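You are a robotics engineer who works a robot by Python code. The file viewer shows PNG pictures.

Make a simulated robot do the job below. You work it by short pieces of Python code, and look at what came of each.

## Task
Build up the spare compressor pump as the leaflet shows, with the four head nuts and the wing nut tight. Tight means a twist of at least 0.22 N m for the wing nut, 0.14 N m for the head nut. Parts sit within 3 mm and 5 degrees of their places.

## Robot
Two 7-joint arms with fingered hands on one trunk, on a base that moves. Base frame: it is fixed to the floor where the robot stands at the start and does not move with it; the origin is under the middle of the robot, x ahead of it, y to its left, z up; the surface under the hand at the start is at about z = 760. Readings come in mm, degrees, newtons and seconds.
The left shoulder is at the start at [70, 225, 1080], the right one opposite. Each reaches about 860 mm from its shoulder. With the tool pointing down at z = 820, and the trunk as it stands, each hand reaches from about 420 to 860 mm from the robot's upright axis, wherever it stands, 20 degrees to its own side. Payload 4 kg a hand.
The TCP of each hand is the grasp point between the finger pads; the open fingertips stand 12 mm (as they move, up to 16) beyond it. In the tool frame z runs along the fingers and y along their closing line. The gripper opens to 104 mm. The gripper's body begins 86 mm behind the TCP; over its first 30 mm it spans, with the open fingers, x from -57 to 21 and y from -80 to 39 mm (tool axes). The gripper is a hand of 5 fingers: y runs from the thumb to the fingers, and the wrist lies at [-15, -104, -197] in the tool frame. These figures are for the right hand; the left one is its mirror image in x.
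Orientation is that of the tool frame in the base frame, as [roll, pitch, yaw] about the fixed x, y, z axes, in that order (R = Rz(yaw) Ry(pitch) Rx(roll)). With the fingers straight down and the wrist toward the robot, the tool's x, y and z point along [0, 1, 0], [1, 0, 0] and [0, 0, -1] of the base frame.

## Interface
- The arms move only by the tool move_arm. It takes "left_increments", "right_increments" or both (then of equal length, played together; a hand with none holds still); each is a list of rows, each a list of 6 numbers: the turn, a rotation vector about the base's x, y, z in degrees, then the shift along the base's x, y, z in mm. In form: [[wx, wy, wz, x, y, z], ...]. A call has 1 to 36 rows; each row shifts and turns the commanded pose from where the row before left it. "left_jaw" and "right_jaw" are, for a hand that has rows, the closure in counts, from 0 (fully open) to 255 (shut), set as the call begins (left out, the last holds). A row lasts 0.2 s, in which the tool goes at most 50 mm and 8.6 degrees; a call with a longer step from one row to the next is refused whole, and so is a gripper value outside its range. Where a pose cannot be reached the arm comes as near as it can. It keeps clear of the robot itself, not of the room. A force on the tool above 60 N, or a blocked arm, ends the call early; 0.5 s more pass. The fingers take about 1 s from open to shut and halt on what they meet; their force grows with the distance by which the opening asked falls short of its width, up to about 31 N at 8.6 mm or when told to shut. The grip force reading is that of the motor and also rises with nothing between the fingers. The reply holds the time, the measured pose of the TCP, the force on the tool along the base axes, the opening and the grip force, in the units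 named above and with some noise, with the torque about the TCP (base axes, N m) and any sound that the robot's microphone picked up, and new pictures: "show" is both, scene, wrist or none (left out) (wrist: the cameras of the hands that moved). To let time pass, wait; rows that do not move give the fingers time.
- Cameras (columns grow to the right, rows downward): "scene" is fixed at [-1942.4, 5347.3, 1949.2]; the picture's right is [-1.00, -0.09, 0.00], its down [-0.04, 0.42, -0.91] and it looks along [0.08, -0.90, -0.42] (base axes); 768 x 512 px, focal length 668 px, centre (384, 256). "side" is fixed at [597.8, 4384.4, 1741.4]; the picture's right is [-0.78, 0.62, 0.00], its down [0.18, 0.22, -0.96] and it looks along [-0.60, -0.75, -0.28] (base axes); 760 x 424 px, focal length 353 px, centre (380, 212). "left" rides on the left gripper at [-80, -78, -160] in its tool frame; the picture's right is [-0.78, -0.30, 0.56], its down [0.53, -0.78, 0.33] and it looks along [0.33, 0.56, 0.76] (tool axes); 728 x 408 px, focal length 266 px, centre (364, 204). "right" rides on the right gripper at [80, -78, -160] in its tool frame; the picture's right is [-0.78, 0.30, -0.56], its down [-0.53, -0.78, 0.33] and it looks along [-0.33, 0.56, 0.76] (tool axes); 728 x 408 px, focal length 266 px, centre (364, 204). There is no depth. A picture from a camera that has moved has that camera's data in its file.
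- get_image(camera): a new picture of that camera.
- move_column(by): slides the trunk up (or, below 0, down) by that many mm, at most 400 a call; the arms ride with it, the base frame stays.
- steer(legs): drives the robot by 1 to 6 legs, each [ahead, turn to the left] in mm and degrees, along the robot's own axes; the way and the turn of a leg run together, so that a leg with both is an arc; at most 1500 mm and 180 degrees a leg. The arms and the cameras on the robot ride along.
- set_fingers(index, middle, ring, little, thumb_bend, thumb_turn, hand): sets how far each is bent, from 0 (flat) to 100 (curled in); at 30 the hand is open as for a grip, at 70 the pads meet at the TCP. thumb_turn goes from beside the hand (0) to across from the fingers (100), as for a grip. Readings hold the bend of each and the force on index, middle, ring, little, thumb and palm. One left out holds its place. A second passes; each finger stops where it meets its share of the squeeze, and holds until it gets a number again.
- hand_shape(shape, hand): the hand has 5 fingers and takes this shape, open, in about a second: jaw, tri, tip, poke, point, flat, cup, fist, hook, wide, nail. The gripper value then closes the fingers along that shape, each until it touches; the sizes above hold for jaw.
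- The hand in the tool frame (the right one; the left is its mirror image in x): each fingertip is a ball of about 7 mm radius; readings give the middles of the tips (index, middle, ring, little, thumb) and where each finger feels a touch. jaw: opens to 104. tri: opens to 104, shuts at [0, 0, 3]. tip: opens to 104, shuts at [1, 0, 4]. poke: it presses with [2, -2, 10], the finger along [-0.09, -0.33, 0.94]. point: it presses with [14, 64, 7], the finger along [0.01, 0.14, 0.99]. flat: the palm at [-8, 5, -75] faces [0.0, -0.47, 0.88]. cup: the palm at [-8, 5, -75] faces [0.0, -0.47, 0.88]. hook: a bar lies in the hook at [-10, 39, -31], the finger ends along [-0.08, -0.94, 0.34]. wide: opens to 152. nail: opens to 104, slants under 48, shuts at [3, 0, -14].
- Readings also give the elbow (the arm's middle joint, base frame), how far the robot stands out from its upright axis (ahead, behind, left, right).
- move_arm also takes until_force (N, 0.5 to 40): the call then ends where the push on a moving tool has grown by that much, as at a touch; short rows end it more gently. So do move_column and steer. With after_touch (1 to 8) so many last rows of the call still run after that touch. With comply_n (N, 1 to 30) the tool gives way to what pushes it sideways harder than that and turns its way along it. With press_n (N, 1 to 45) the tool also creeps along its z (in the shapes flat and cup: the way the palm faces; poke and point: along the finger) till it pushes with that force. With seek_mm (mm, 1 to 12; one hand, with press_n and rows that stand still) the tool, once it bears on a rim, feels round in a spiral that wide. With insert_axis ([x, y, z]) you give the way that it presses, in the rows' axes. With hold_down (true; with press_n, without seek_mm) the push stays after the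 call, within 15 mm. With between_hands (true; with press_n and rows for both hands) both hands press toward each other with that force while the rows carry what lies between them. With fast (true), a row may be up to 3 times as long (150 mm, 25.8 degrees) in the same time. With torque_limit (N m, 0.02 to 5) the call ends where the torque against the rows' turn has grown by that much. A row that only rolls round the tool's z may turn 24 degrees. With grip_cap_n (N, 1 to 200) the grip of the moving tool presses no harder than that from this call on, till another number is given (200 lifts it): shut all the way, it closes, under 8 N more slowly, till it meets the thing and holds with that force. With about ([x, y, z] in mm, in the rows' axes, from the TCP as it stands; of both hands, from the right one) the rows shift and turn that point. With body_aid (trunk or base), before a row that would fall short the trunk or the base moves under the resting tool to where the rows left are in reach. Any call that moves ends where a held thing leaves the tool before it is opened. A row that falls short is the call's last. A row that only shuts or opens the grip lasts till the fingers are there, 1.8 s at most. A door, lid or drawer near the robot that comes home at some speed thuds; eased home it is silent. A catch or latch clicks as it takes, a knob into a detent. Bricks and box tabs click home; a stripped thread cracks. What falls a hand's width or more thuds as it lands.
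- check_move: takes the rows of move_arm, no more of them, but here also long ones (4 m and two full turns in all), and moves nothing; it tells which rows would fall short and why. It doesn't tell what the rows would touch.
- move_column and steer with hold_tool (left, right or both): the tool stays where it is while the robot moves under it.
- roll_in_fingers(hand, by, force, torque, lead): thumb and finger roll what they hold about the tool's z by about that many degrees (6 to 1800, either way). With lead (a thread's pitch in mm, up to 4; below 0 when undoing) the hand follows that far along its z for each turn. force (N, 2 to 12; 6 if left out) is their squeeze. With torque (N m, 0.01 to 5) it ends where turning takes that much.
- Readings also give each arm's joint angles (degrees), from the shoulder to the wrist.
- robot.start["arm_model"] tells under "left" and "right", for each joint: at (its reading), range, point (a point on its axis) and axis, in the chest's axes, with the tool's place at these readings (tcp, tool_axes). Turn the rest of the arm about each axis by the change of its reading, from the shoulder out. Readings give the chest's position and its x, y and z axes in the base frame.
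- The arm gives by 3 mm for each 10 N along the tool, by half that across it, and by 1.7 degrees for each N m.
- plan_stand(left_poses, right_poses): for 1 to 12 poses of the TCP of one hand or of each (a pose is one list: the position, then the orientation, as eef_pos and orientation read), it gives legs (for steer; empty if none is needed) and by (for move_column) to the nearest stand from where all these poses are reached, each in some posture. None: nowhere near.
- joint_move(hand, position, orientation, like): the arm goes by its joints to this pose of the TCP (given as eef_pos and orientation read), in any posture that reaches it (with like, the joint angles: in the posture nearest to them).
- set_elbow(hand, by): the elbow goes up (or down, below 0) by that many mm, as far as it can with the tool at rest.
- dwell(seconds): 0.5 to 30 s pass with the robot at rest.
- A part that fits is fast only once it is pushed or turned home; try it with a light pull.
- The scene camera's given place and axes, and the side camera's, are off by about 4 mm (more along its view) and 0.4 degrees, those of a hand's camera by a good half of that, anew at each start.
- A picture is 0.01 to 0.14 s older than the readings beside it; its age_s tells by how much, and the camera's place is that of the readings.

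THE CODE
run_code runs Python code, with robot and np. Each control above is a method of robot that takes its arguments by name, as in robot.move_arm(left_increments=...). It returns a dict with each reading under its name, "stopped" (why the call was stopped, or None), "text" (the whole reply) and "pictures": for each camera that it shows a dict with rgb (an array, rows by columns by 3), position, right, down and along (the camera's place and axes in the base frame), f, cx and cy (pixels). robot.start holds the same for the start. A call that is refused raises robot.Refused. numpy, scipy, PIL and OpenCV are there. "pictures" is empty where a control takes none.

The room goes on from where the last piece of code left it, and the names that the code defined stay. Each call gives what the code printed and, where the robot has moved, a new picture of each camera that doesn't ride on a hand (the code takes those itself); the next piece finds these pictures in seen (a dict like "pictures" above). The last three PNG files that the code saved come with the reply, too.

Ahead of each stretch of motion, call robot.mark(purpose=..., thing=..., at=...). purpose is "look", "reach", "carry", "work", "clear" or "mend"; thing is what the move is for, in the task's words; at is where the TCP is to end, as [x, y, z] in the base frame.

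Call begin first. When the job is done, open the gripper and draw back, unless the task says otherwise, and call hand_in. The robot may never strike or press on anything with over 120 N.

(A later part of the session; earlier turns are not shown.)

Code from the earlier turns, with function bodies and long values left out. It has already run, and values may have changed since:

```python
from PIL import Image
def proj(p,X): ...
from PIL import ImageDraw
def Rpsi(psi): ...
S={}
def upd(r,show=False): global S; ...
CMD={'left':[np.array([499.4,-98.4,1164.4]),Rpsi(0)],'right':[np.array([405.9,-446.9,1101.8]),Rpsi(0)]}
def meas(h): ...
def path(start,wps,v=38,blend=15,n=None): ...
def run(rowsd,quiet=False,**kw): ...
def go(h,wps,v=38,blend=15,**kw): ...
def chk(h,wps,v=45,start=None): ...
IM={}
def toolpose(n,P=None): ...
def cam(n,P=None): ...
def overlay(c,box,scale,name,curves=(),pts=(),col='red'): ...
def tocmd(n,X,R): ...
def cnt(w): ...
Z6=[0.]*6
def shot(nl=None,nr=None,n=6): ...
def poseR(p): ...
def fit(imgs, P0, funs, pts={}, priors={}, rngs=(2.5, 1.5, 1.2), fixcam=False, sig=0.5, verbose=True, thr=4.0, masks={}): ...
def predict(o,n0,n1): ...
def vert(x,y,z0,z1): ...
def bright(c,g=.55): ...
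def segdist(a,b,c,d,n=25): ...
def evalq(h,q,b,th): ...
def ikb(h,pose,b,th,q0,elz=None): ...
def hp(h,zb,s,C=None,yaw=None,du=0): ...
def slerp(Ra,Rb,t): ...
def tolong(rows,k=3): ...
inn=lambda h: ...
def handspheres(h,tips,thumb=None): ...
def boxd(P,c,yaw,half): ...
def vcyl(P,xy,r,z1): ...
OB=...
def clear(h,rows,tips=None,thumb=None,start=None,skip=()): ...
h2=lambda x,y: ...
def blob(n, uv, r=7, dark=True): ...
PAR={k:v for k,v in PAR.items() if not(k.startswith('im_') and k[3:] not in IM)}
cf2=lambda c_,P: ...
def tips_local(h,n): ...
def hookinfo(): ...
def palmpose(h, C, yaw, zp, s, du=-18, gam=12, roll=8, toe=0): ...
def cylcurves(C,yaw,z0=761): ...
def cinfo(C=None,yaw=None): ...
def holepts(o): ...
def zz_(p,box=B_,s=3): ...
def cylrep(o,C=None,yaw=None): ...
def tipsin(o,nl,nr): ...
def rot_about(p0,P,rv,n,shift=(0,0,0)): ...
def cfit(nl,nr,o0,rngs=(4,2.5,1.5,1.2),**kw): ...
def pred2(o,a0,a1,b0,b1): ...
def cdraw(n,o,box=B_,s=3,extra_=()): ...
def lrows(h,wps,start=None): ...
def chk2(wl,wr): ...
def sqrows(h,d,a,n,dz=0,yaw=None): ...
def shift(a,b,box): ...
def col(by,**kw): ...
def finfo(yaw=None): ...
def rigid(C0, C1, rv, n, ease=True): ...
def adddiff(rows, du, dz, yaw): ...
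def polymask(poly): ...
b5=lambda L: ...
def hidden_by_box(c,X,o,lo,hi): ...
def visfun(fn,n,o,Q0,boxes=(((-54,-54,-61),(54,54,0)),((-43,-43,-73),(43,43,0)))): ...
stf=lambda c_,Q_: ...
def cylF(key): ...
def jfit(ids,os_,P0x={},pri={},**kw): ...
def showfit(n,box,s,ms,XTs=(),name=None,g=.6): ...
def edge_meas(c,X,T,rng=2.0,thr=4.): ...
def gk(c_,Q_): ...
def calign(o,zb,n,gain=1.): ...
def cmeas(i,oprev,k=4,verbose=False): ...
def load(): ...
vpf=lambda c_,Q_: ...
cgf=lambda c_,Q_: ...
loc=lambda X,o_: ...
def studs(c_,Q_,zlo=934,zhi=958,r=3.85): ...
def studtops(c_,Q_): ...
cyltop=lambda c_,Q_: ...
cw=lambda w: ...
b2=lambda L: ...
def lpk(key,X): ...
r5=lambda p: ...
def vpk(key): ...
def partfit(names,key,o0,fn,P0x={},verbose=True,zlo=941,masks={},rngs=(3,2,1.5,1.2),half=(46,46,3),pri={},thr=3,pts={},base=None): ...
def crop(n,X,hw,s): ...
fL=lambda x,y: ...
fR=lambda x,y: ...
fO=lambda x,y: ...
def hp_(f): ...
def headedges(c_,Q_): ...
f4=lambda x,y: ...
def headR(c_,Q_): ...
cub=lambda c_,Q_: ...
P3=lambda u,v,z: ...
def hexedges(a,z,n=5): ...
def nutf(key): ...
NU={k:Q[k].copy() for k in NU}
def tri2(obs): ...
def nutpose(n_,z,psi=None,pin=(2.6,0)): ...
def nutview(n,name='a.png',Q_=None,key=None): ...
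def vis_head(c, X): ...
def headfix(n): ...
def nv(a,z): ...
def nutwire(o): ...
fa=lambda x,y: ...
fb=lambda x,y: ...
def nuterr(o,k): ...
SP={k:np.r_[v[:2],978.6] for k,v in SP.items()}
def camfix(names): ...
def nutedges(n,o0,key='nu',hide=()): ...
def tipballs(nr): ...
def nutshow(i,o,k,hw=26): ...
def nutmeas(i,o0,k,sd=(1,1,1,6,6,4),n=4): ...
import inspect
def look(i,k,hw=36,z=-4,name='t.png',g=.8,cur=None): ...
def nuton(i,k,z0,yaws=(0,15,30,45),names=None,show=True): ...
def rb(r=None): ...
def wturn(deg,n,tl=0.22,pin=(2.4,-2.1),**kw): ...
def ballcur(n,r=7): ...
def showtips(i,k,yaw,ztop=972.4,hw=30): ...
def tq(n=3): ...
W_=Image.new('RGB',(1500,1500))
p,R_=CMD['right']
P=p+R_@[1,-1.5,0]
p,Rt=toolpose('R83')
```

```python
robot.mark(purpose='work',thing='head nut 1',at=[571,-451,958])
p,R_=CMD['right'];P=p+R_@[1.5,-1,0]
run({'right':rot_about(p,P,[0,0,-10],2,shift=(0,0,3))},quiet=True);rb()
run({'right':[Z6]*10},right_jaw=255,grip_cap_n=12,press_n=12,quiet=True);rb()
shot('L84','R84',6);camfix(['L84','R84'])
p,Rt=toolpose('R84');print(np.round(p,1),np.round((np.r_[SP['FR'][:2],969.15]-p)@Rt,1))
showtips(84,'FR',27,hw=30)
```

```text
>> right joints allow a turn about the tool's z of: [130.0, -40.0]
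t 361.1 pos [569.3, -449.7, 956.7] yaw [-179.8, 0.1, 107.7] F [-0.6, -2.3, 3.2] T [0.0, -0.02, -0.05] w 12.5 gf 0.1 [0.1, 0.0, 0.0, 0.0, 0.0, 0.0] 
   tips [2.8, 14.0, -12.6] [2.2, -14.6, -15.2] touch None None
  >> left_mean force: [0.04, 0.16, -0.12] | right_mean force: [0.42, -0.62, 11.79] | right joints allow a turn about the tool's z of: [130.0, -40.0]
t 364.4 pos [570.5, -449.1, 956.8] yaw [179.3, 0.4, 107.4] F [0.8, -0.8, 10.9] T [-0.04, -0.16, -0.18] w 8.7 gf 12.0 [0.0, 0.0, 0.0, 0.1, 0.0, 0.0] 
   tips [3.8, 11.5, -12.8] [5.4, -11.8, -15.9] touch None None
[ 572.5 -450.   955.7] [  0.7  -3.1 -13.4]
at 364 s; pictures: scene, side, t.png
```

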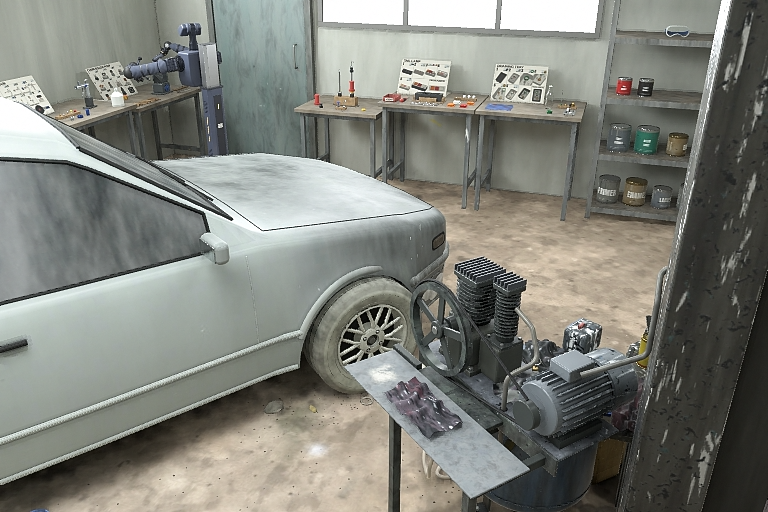

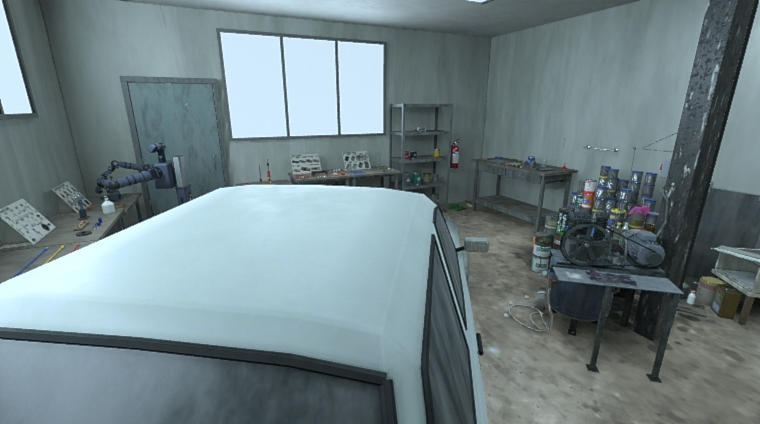

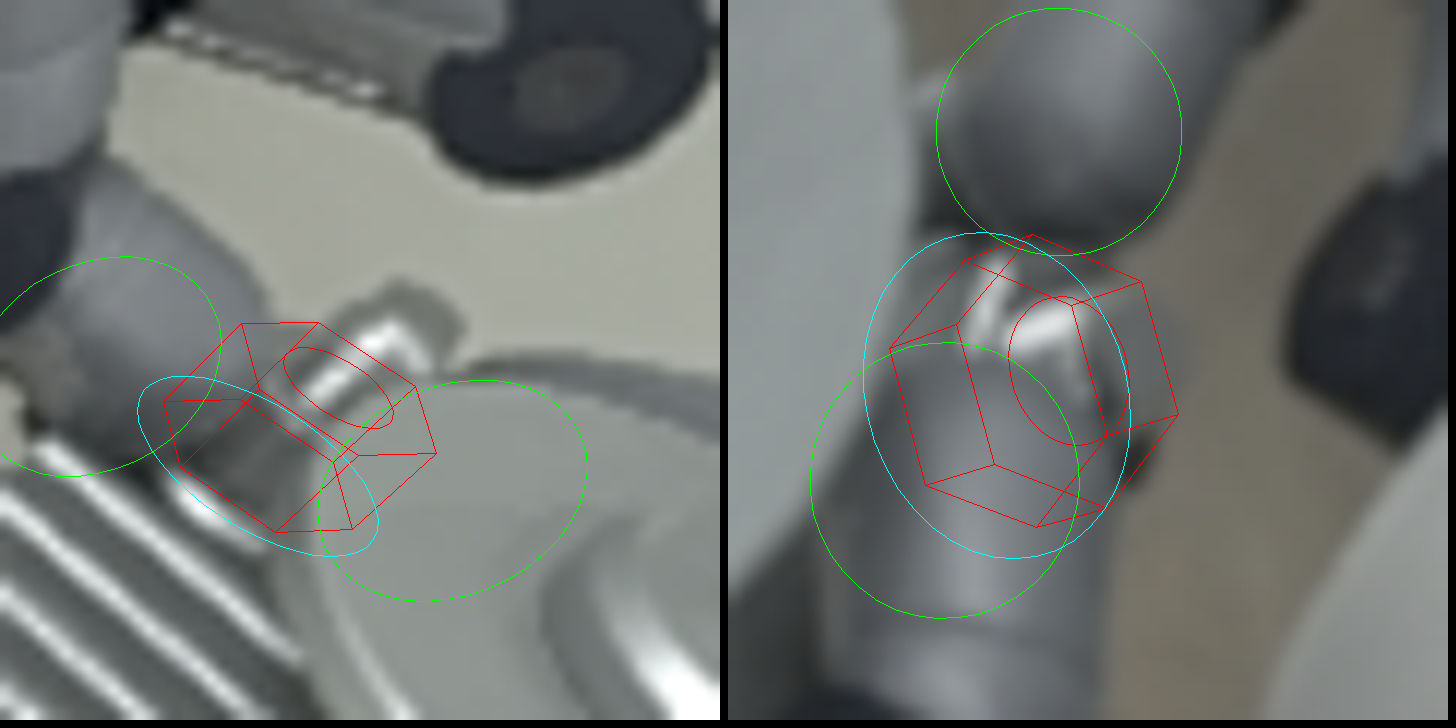

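```python
print(NU,PAR['nz'],PAR['ns'])
robot.mark(purpose='clear',thing='head nut 1',at=[566,-470,985])
run({'right':[[0,0,0,0,0,2],[0,0,0,0,0,4]]},right_jaw=cnt(19),quiet=True);rb();CMD['right']=meas('right')
X,R_=nutpose(NU['n2'] if isinstance(NU,dict) else NU[1],790)
p=CMD['right'][0]
wps=[(p+[-2,-6,24],CMD['right'][1]),(np.array([535,-535,975.]),R_),(X+[5,0,60],R_),(X,R_)]
rows=path(CMD['right'],wps,38,20);print(len(rows));print(chk('right',wps) if False else robot.check_move(right_increments=rows)['text'])
```

```text
{'n1': array([ 468.3, -528.4,   23.6]), 'n2': array([ 464.5, -563.8,   20.7]), 'n3': array([ 456.2, -606.4,   17.9]), 'n4': array([ 447.9, -641. ,   20.7])} [777.7] [6.7 4. ]
  >> right joints allow a turn about the tool's z of: [130.0, -40.0]
t 365.3 pos [570.1, -451.0, 954.1] yaw [-179.9, -0.3, 107.7] F [-0.2, 0.0, 0.1] T [0.02, -0.01, 0.0] w 19.9 gf 0.2 [0.1, 0.0, 0.0, 0.0, 0.0, 0.0] 
   tips [2.9, 17.2, -14.0] [3.0, -18.5, -14.9] touch None None
10
every row is in reach
right fingertips at the last pose, as now bent (base frame): [[480.0, -557.0, 805.0], [466.0, -575.0, 838.0], [468.0, -591.0, 846.0], [471.0, -603.0, 853.0], [448.0, -570.0, 806.0]]
at 365 s; pictures: scene, side
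```

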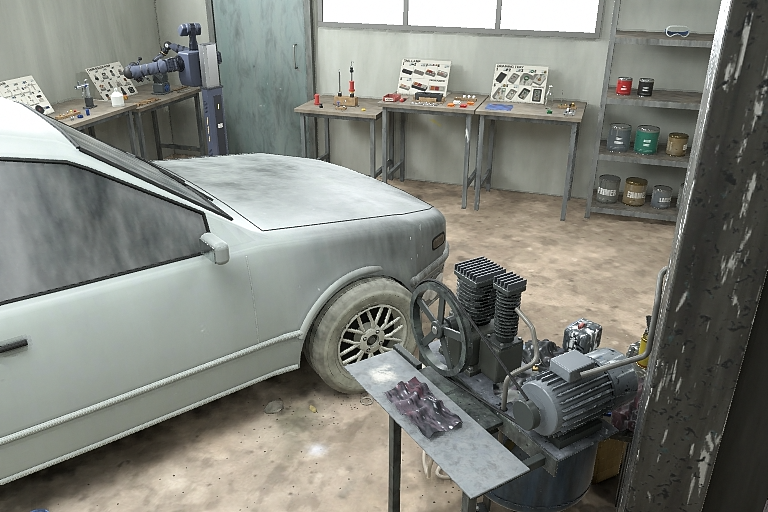

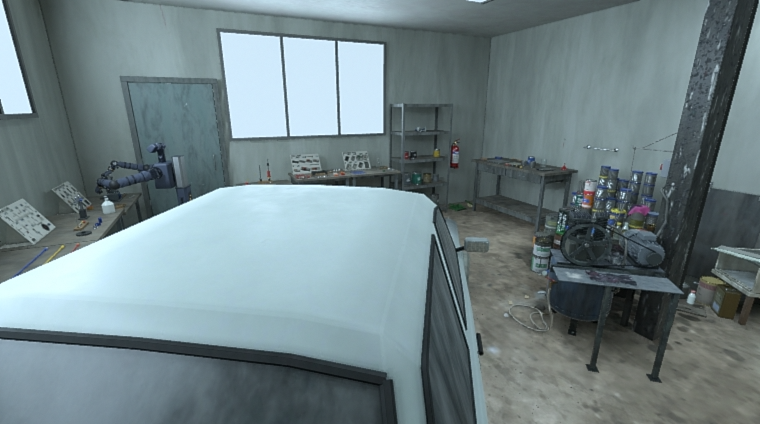

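```python
X,R_=nutpose(NU['n2'],786,pin=(1.5,-0.8))
wps=[(p+[-2,-8,26],CMD['right'][1]),(np.array([525,-540,960.]),R_),(X+[4,0,60],R_),(X,R_)]
rows=path(CMD['right'],wps,38,20);clear('right',rows)
robot.mark(purpose='reach',thing='head nut 2',at=[float(X[0]),float(X[1]),765])
run({'right':rows})
shot('L85','R85',6)
c=cam('R85');P=np.r_[NU['n2'][:2],777.7];u,v=proj(c,P).astype(int)
cur=sum([nutwire(np.r_[NU[k][:2],777.7,0,0,NU[k][2]]) for k in('n2','n3','n4')],[])
overlay(bright(c,.7),(u-60,v-50,u+60,v+50),10,'t.png',cur)
camfix(['L85']);c=cam('L85');u,v=proj(c,SP['FR']+[0,0,-6]).astype(int)
overlay(bright(c,.8),(u-25,v-25,u+25,v+25),14,'a.png',nutwire(np.r_[SP['FR'][:2],972,0,0,27]))
```

```text
right {'studs': (2, 0, [3, 17, -14]), 'crank': (67, 8, [3, 45, -54]), 'table': (28, 9, [3, -18, -15]), 'cyl': (33, 0, [3, -18, -15]), 'head': (-3, 0, [3, -18, -15])}
right t 367.8 pos [465.2, -565.3, 785.7] cmd [ 465.8 -564.9  786. ] rpy [-179.9, 0.3, 110.6] F [0.2, -0.4, 0.7] T [0.0, 0.0, 0.0] 
  w 20.0 gf 0.0 [0.1, 0.1, 0.1, 0.1, 0.1, 0.0] q [63.1, 42.5, -61.1, 66.2, 89.7, -60.1, -37.8] el [74.2, -535.6, 985.4] chest z 1093.3
  >> right joints allow a turn about the tool's z of: [170.0, -40.0]
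at 368 s; pictures: scene, side, t.png, a.png
```

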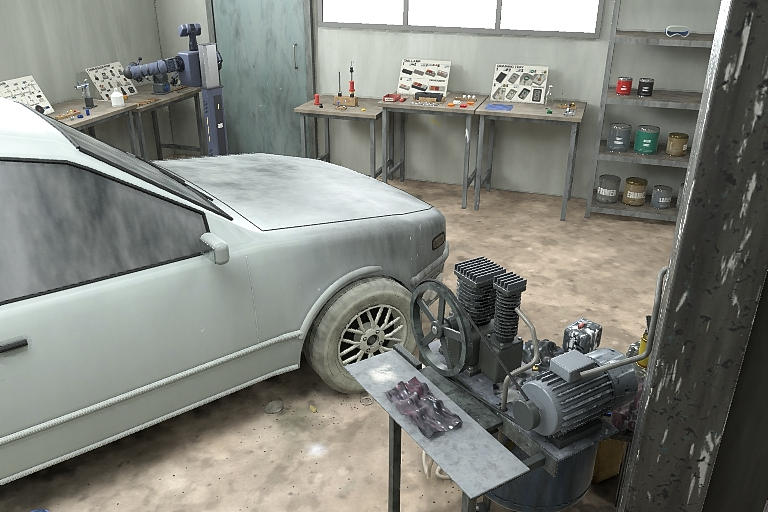

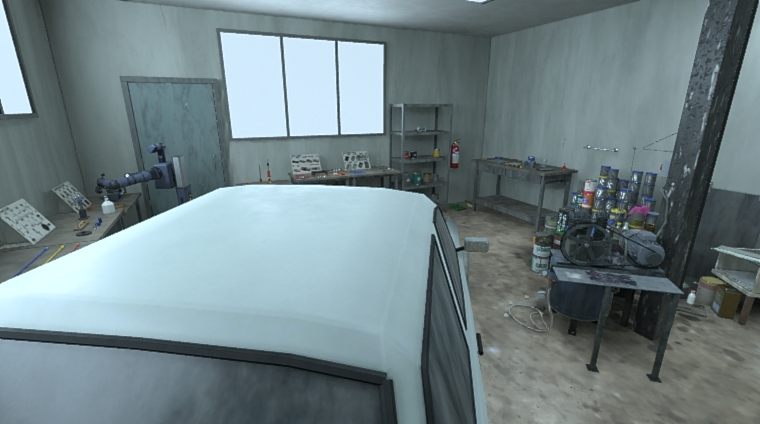

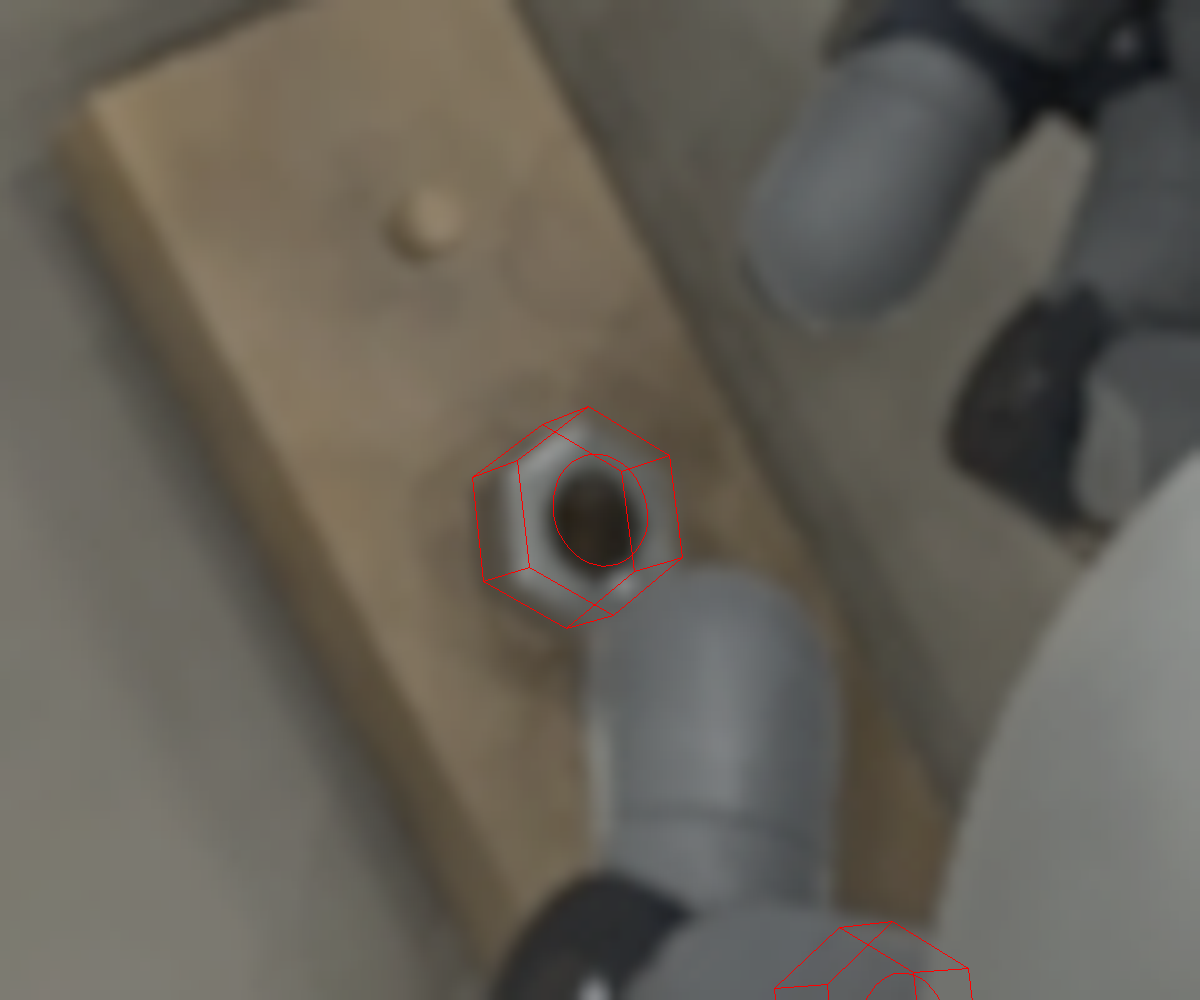

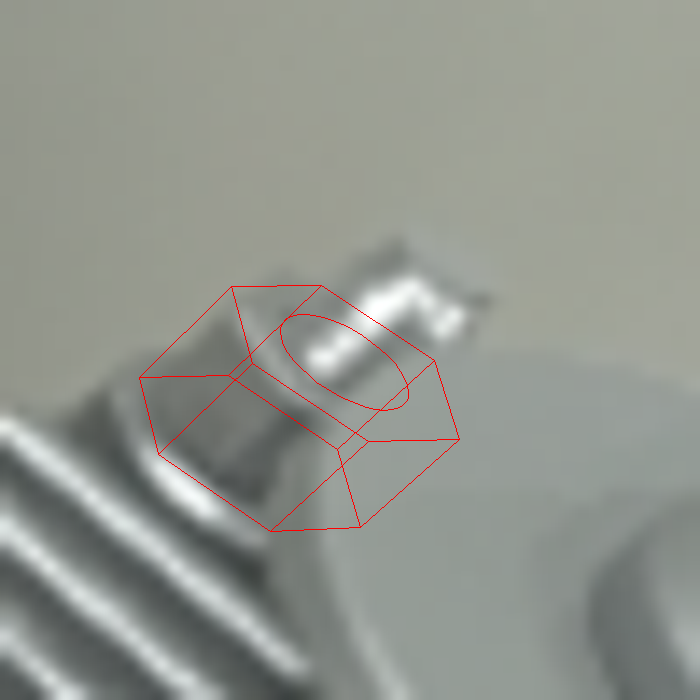

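```python
def nutloc(n,k,hide=True):
    o0=np.r_[NU[k][:2],777.7,0,0,NU[k][2]]
    Q,ms=fit([n],{'nu':o0},{n:[nutedges(n,o0,hide=tipballs(n))]},rngs=(3,2,1.5,1.2),thr=2.,fixcam=True,priors={'nu':(o0,np.array([3,3,.1,.3,.3,8]))},verbose=False)
    o=Q['nu'];p,Rt=toolpose(n);print(k,np.round(o,1),'in tool',np.round((o[:3]-p)@Rt,1));return o
o=nutloc('R85','n2');NU['n2']=o[[0,1,5]].copy()
X,R_=nutpose(NU['n2'],771.5,psi=20.7,pin=(1.5,-0.8));t=tocmd('R85',X,R_)
go('right',[t],quiet=True);rb()
shot(None,'R86',4);o=nutloc('R86','n2')
c=cam('R86');u,v=proj(c,o[:3]).astype(int);overlay(bright(c,.7),(u-45,v-40,u+45,v+40),10,'t.png',nutwire(o))
```

```text
n2 [ 463.3 -564.1  777.7   -0.1   -0.1   15.3] in tool [ 1.5 -2.   7.6]
  >> right joints allow a turn about the tool's z of: [170.0, -40.0]
t 368.6 pos [464.3, -564.2, 770.8] yaw [-179.9, 0.2, 110.6] F [0.0, -0.3, 0.5] T [-0.01, 0.03, 0.0] w 20.0 gf 0.1 [0.0, 0.0, 0.0, 0.0, 0.1, 0.1] 
   tips [2.9, 17.2, -14.0] [3.0, -18.5, -14.9] touch None None
n2 [ 463.7 -563.6  777.7   -0.2   -0.1   16.7] in tool [ 0.7 -0.9 -7.1]
at 369 s; pictures: scene, side, t.png
```

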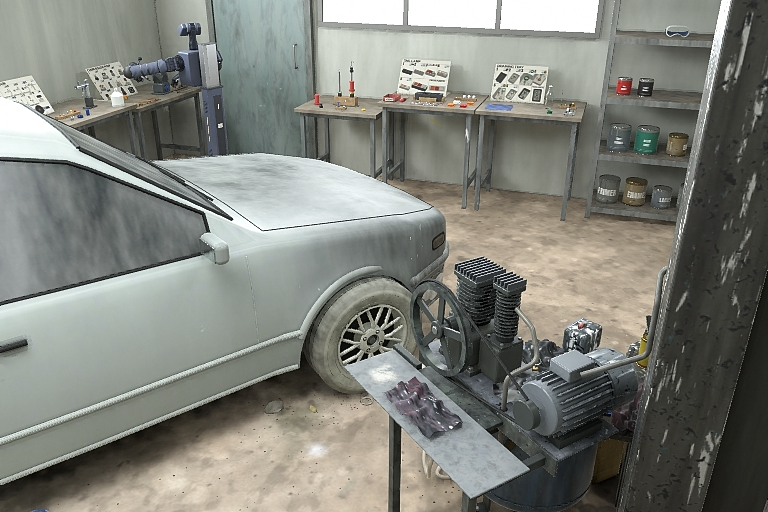

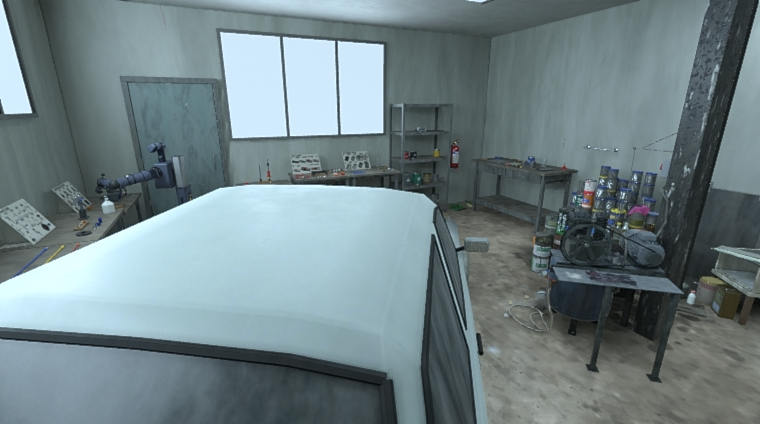

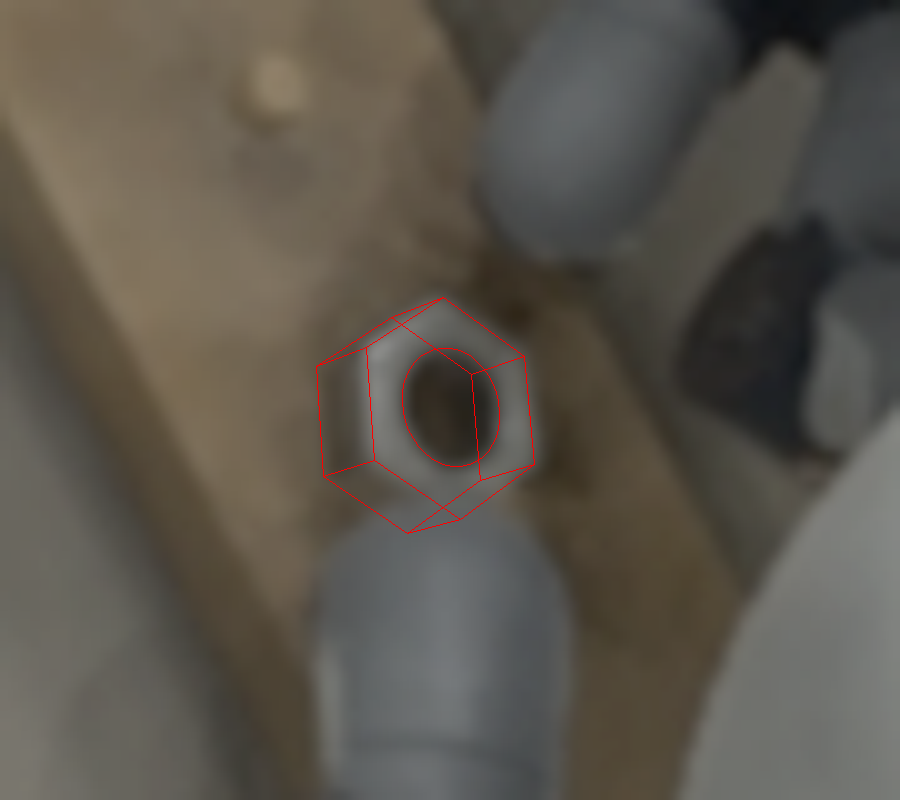

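```python
run({'right':[Z6]*6},press_n=3,quiet=True);rb()
run({'right':[Z6]*3},right_jaw=255,grip_cap_n=5,press_n=3,quiet=True);rb()
if 6.5<S['right_grip_width']<11:
    robot.mark(purpose='carry',thing='head nut 2',at=[519.5,-369.5,981])
    run({'right':[[0,0,0,0,0,6],[0,0,0,0,0,8],[0,0,0,0,0,8]]},quiet=True);rb();CMD['right']=meas('right')
shot(None,'R87',6)
def heldfit(n,o_guess=None,sd=(1.5,1.5,1.5,12,12,5)):
    p,Rt=toolpose(n);psi=np.degrees(np.arctan2(Rt[1,1],Rt[0,1]))
    o0=np.r_[p+Rt@[1.5,-1.3,-11.5],0,0,psi] if o_guess is None else o_guess
    Q,ms=fit([n],{'nu':o0},{n:[nutedges(n,o0,hide=tipballs(n))]},rngs=(3,2,1.5,1.2),thr=2.,fixcam=True,priors={'nu':(o0,np.array(sd,float))},verbose=False)
    o=Q['nu'];print(np.round(o,1),'in tool',np.round((o[:3]-p)@Rt,1),'axis in tool',np.round(poseR(o)[:,2]@Rt,2))
    c=cam(n);u,v=proj(c,o[:3]).astype(int);overlay(bright(c,.7),(u-35,v-35,u+35,v+35),12,'t.png',nutwire(o));return o
NO=heldfit('R87')
```

```text
>> left_mean force: [0.19, -0.18, 0.11] | right_mean force: [0.08, -0.02, -0.01] | right joints allow a turn about the tool's z of: [170.0, -40.0]
t 370.2 pos [464.9, -564.4, 763.5] yaw [-179.9, 0.3, 110.6] F [0.5, 0.3, 0.2] T [-0.01, 0.05, -0.01] w 20.0 gf 0.1 [0.1, 0.0, 0.1, 0.0, 0.1, 0.0] 
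   tips [2.9, 17.2, -14.0] [3.0, -18.5, -14.9] touch None None
  >> left_mean force: [0.34, -0.06, -0.4] | right_mean force: [0.13, 0.35, 3.55] | right_touch: [[1.6, 5.5, -9.7], -, -, -, [1.9, -8.1, -11.3]] | right joints allow a turn about the tool's z of: [170.0, -40.0]
t 372.3 pos [463.7, -563.1, 763.9] yaw [-180.0, 0.3, 110.6] F [-0.5, -0.3, 3.6] T [0.01, 0.02, 0.03] w 9.7 gf 5.0 [4.2, 0.0, 0.2, 0.0, 5.1, 0.0] 
   tips [2.9, 11.6, -13.9] [3.1, -12.8, -15.4] touch [[1.6, 5.5, -9.7], None, None, None, [1.9, -8.1, -11.3]] None
  >> right_touch: [[0.1, 4.8, -7.7], -, -, -, [0.7, -7.3, -8.5]] | right joints allow a turn about the tool's z of: [170.0, -40.0]
t 373.4 pos [463.9, -563.9, 783.7] yaw [-179.9, 0.3, 110.6] F [-0.2, 0.3, -0.1] T [-0.02, 0.02, 0.01] w 8.5 gf 4.8 [4.9, 0.0, 0.0, 0.0, 5.1, 0.1] 
   tips [4.4, 9.7, -13.7] [2.8, -14.7, -15.0] touch [[0.1, 4.8, -7.7], None, None, None, [0.7, -7.3, -8.5]] None
[ 462.9 -562.6  795.5   41.4  -21.6   20.4] in tool [  2.   -0.4 -11.9] axis in tool [-0.5 -0.5 -0.7]
at 373 s; pictures: scene, side, t.png
```

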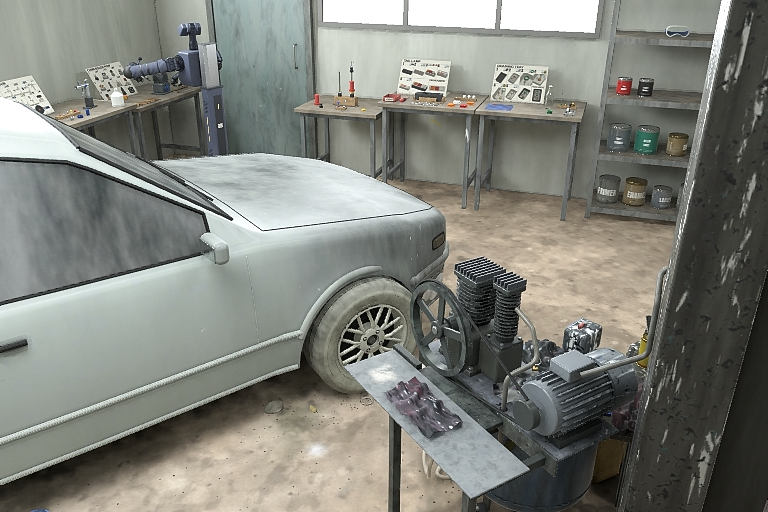

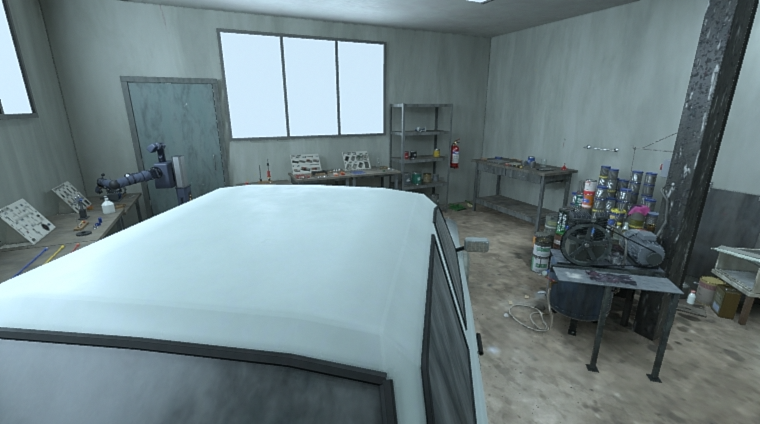

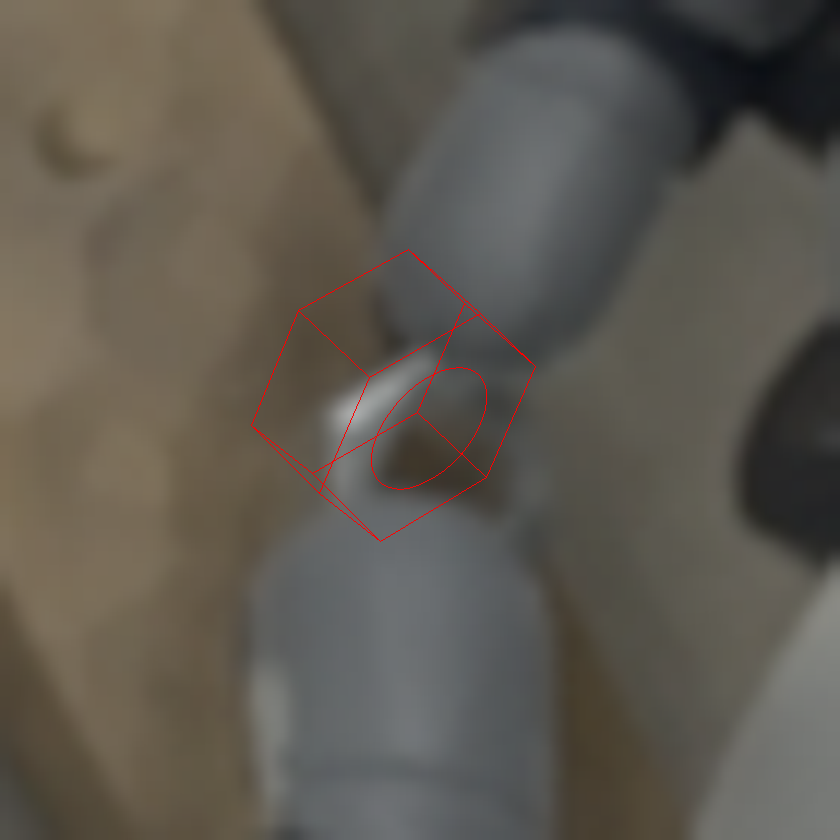

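```python
NO1=np.array([568.6,-447.8,988.1,-15.3,-8.2,28.2])
g_=predict(NO1,'R67','R87');p,Rt=toolpose('R87');print(np.round((g_[:3]-p)@Rt,1),np.round(poseR(g_)[:,2]@Rt,2))
NO=heldfit('R87',g_,sd=(1,1,.7,4,4,3))
Image.open('t.png').save('a.png')
c=cam('R67');u,v=proj(c,NO1[:3]).astype(int);overlay(bright(c,.7),(u-35,v-35,u+35,v+35),12,'b.png',nutwire(NO1))
print(OB.keys())
```

```text
[  2.2  -2.3 -10.7] [ 0.3 -0.  -1. ]
[ 463.3 -562.7  794.5    7.4   -3.3   19.6] in tool [  1.8  -0.  -10.9] axis in tool [-0.1 -0.1 -1. ]
dict_keys(['studs', 'crank', 'table', 'cyl', 'head', 'filter', 'rack', 'leaflet'])
at 373 s; pictures: t.png, a.png, b.png
```

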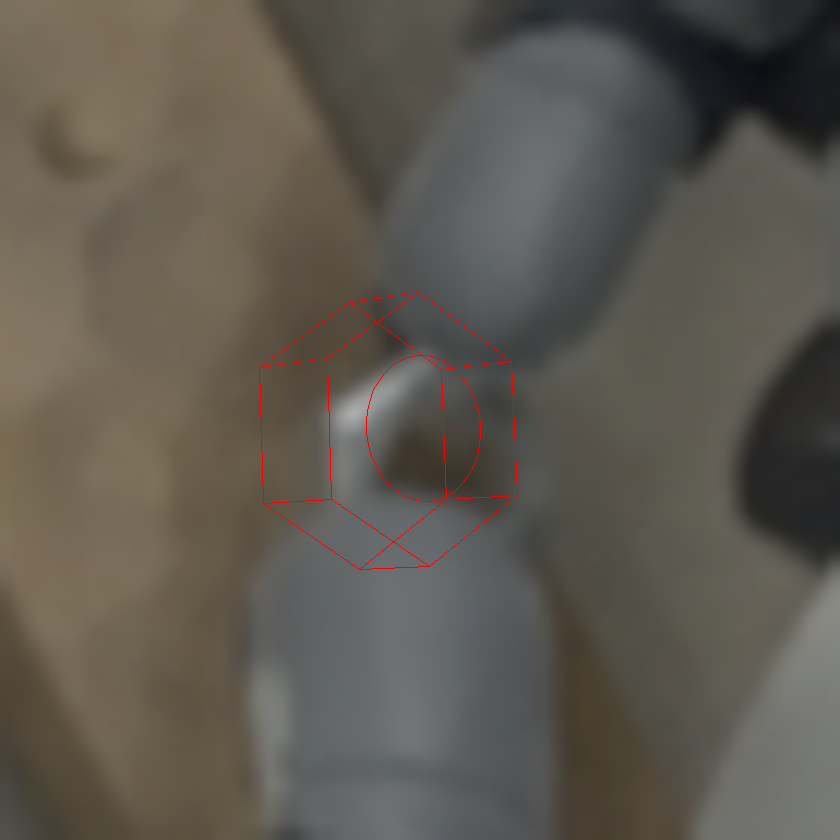

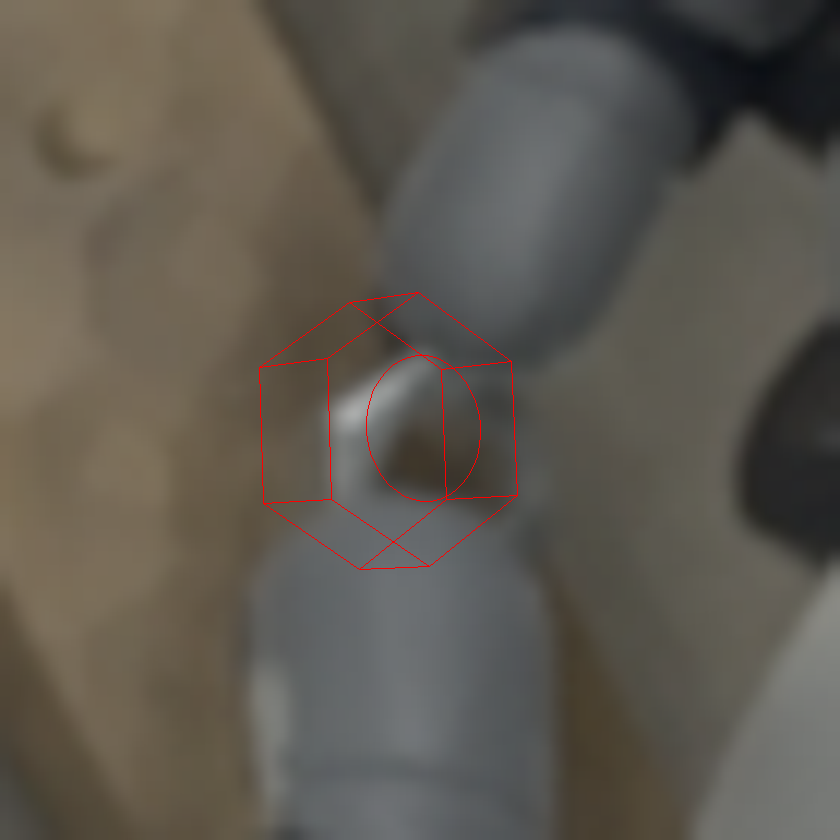

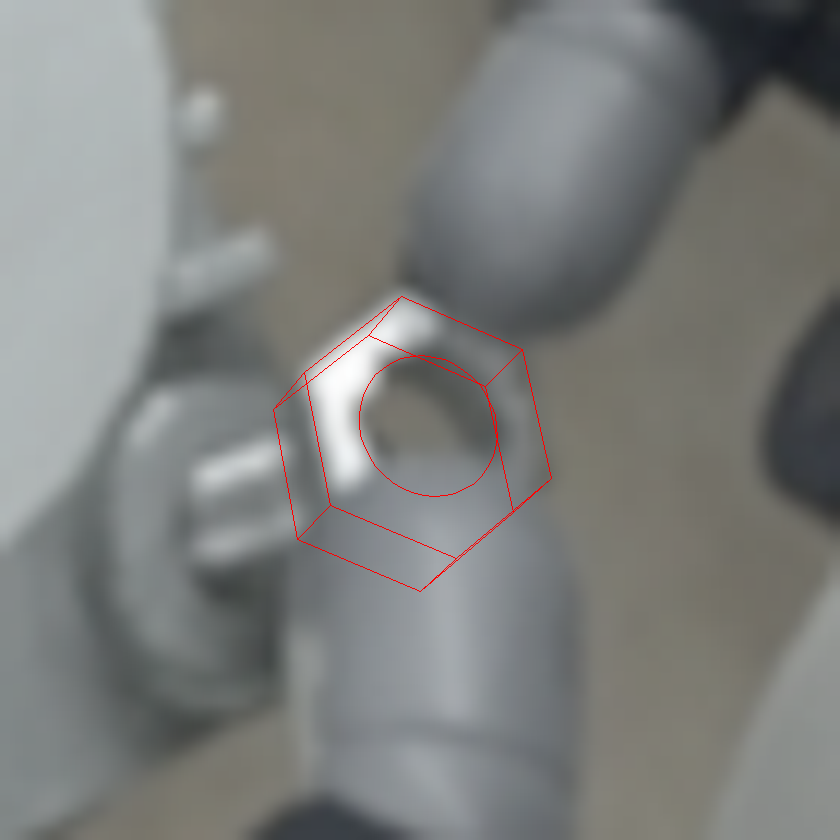

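```python
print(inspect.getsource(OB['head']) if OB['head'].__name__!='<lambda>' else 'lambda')
HC=PAR['hd'][:2]
def cylsd(P,c,r,z0,z1):
    d=np.linalg.norm(P[:,:2]-c,axis=1)-r;e=np.maximum(z0-P[:,2],P[:,2]-z1)
    return np.minimum(np.maximum(d,e),0)+np.hypot(np.maximum(d,0),np.maximum(e,0))
OB['cstud']=lambda P:cylsd(P,HC,3,985,1030.2)
OB['disc']=lambda P:cylsd(P,HC,27.6,981,985.6)
def lefthand(P):
    Sx=handspheres('left',S['left_fingertips']);p_,R__=meas('left');W=Sx[:,:3]@R__.T+p_
    return (np.linalg.norm(P[:,None]-W[None],axis=2)-Sx[None,:,3]).min(1)
OB['lefthand']=lefthand
print(cam('L85')['position'])
NT=np.array([1.5,-2.2,-4.7])
def studpose(k,psi,dz,nt=None):
    R_=Rpsi(psi);return SP[k]+[0,0,dz]-R_@(NT if nt is None else nt),R_
for psi in (40,48,56,62):
    X,R_=studpose('NL',psi,-12);print(psi,end=' ');clear('right',[Z6],start=[X,R_],skip=('studs','head','cyl'))
X,R_=studpose('NL',56,6)
p=CMD['right'][0]
wps=[(p+[-15,5,70],Rpsi(25)),(np.array([425,-480,985.]),Rpsi(42)),(X+[-45,5,28],R_),(X+[-4,0,20],R_),(X,R_)]
rows=path(CMD['right'],wps,38,18);clear('right',rows);print(len(rows),robot.check_move(right_increments=rows)['text'])
```

```text
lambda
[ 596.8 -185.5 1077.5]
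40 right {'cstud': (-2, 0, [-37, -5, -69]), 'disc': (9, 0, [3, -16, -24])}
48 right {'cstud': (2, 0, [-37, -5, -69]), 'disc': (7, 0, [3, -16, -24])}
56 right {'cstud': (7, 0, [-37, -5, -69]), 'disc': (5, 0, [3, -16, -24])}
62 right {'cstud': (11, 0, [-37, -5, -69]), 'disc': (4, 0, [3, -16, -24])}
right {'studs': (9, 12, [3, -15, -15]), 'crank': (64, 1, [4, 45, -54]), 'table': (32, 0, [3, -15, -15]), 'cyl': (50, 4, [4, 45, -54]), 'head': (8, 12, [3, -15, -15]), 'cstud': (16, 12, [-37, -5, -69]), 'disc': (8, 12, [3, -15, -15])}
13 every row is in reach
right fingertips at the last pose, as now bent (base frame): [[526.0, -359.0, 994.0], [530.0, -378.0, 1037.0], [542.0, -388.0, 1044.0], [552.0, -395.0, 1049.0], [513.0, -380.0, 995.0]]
at 373 s; pictures: scene, side
```

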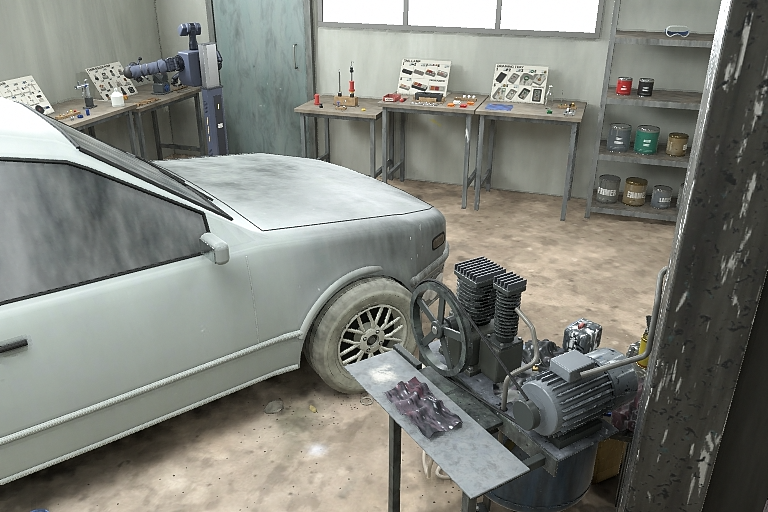

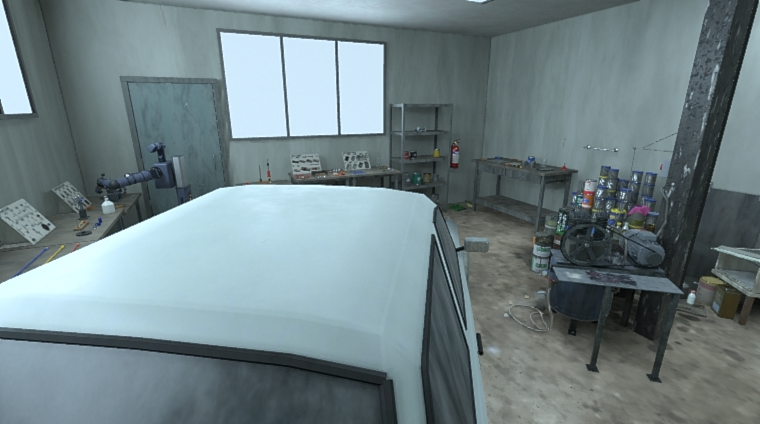

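```python
run({'right':rows})
shot('L88','R88',6);camfix(['L88','R88'])
p,Rt=toolpose('R88');g_=np.r_[p+Rt@[1.5,-2.2,-11.2],0,0,56]
nutshow(88,g_,'NL',hw=30);print(np.round(p,1))
```

```text
right t 376.4 pos [523.5, -367.1, 981.2] cmd [ 523.1 -369.5  979.9] rpy [179.8, -0.4, 146.2] F [0.3, -0.4, 0.7] T [-0.02, 0.0, -0.01] 
  w 8.2 gf 4.9 [4.7, 0.1, 0.1, 0.0, 5.0, 0.0] q [83.3, 22.9, -60.4, 66.6, 99.3, -85.4, -43.2] el [185.6, -489.5, 1066.6] chest z 1093.4
  >> right_touch: [[-1.6, 4.3, -7.8], -, -, -, [-0.8, -7.9, -8.3]] | right joints allow a turn about the tool's z of: [200.0, -50.0]
[ 524.9 -368.2  979.9]
at 376 s; pictures: scene, side, t.png
```

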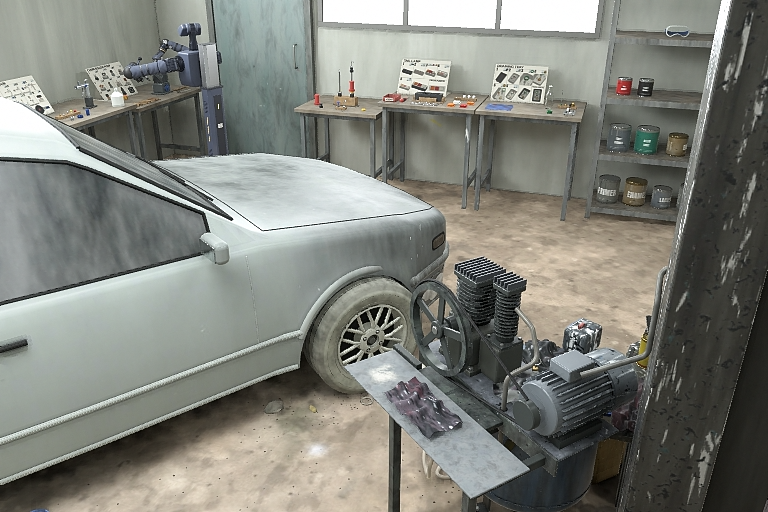

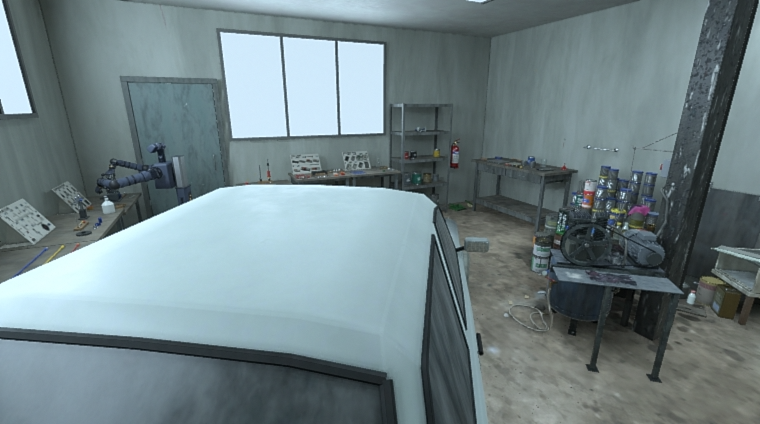

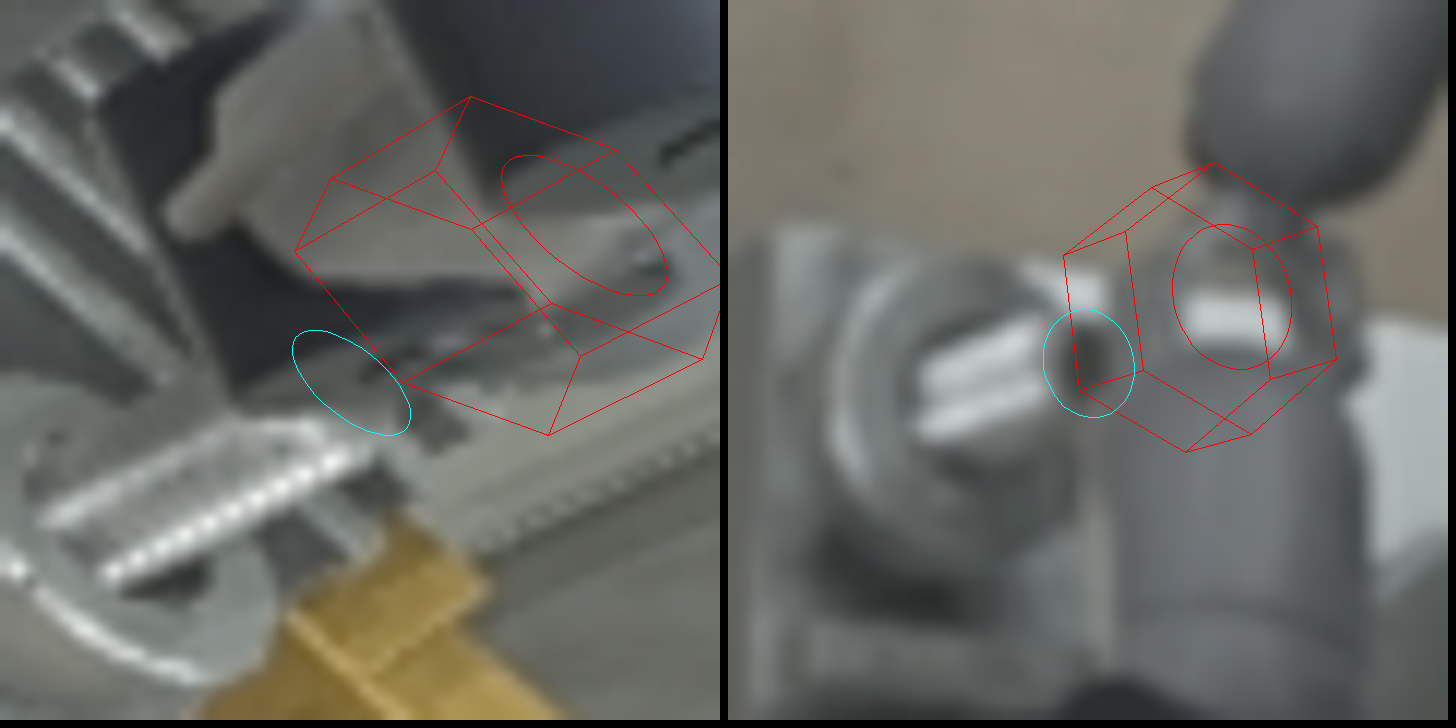

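```python
shot(None,'R89',12);IM['R89']['d']=IM['R88']['d'].copy()
W_=Image.new('RGB',(1500,750))
for j,n in enumerate(('R87','R89')):
    c=cam(n);p,Rt=toolpose(n);u,v=proj(c,p+Rt@[1.5,-2,-8]).astype(int);hw=25
    W_.paste(Image.fromarray(bright(c,.8)['rgb']).crop((u-hw,v-hw,u+hw,v+hw)).resize((750,750),Image.LANCZOS),(750*j,0))
W_.save('t.png')
Image.fromarray(cam('L88')['rgb']).crop((480,60,728,260)).resize((1240,1000),Image.BICUBIC).save('a.png')
```

```text
at 376 s; pictures: t.png, a.png
```

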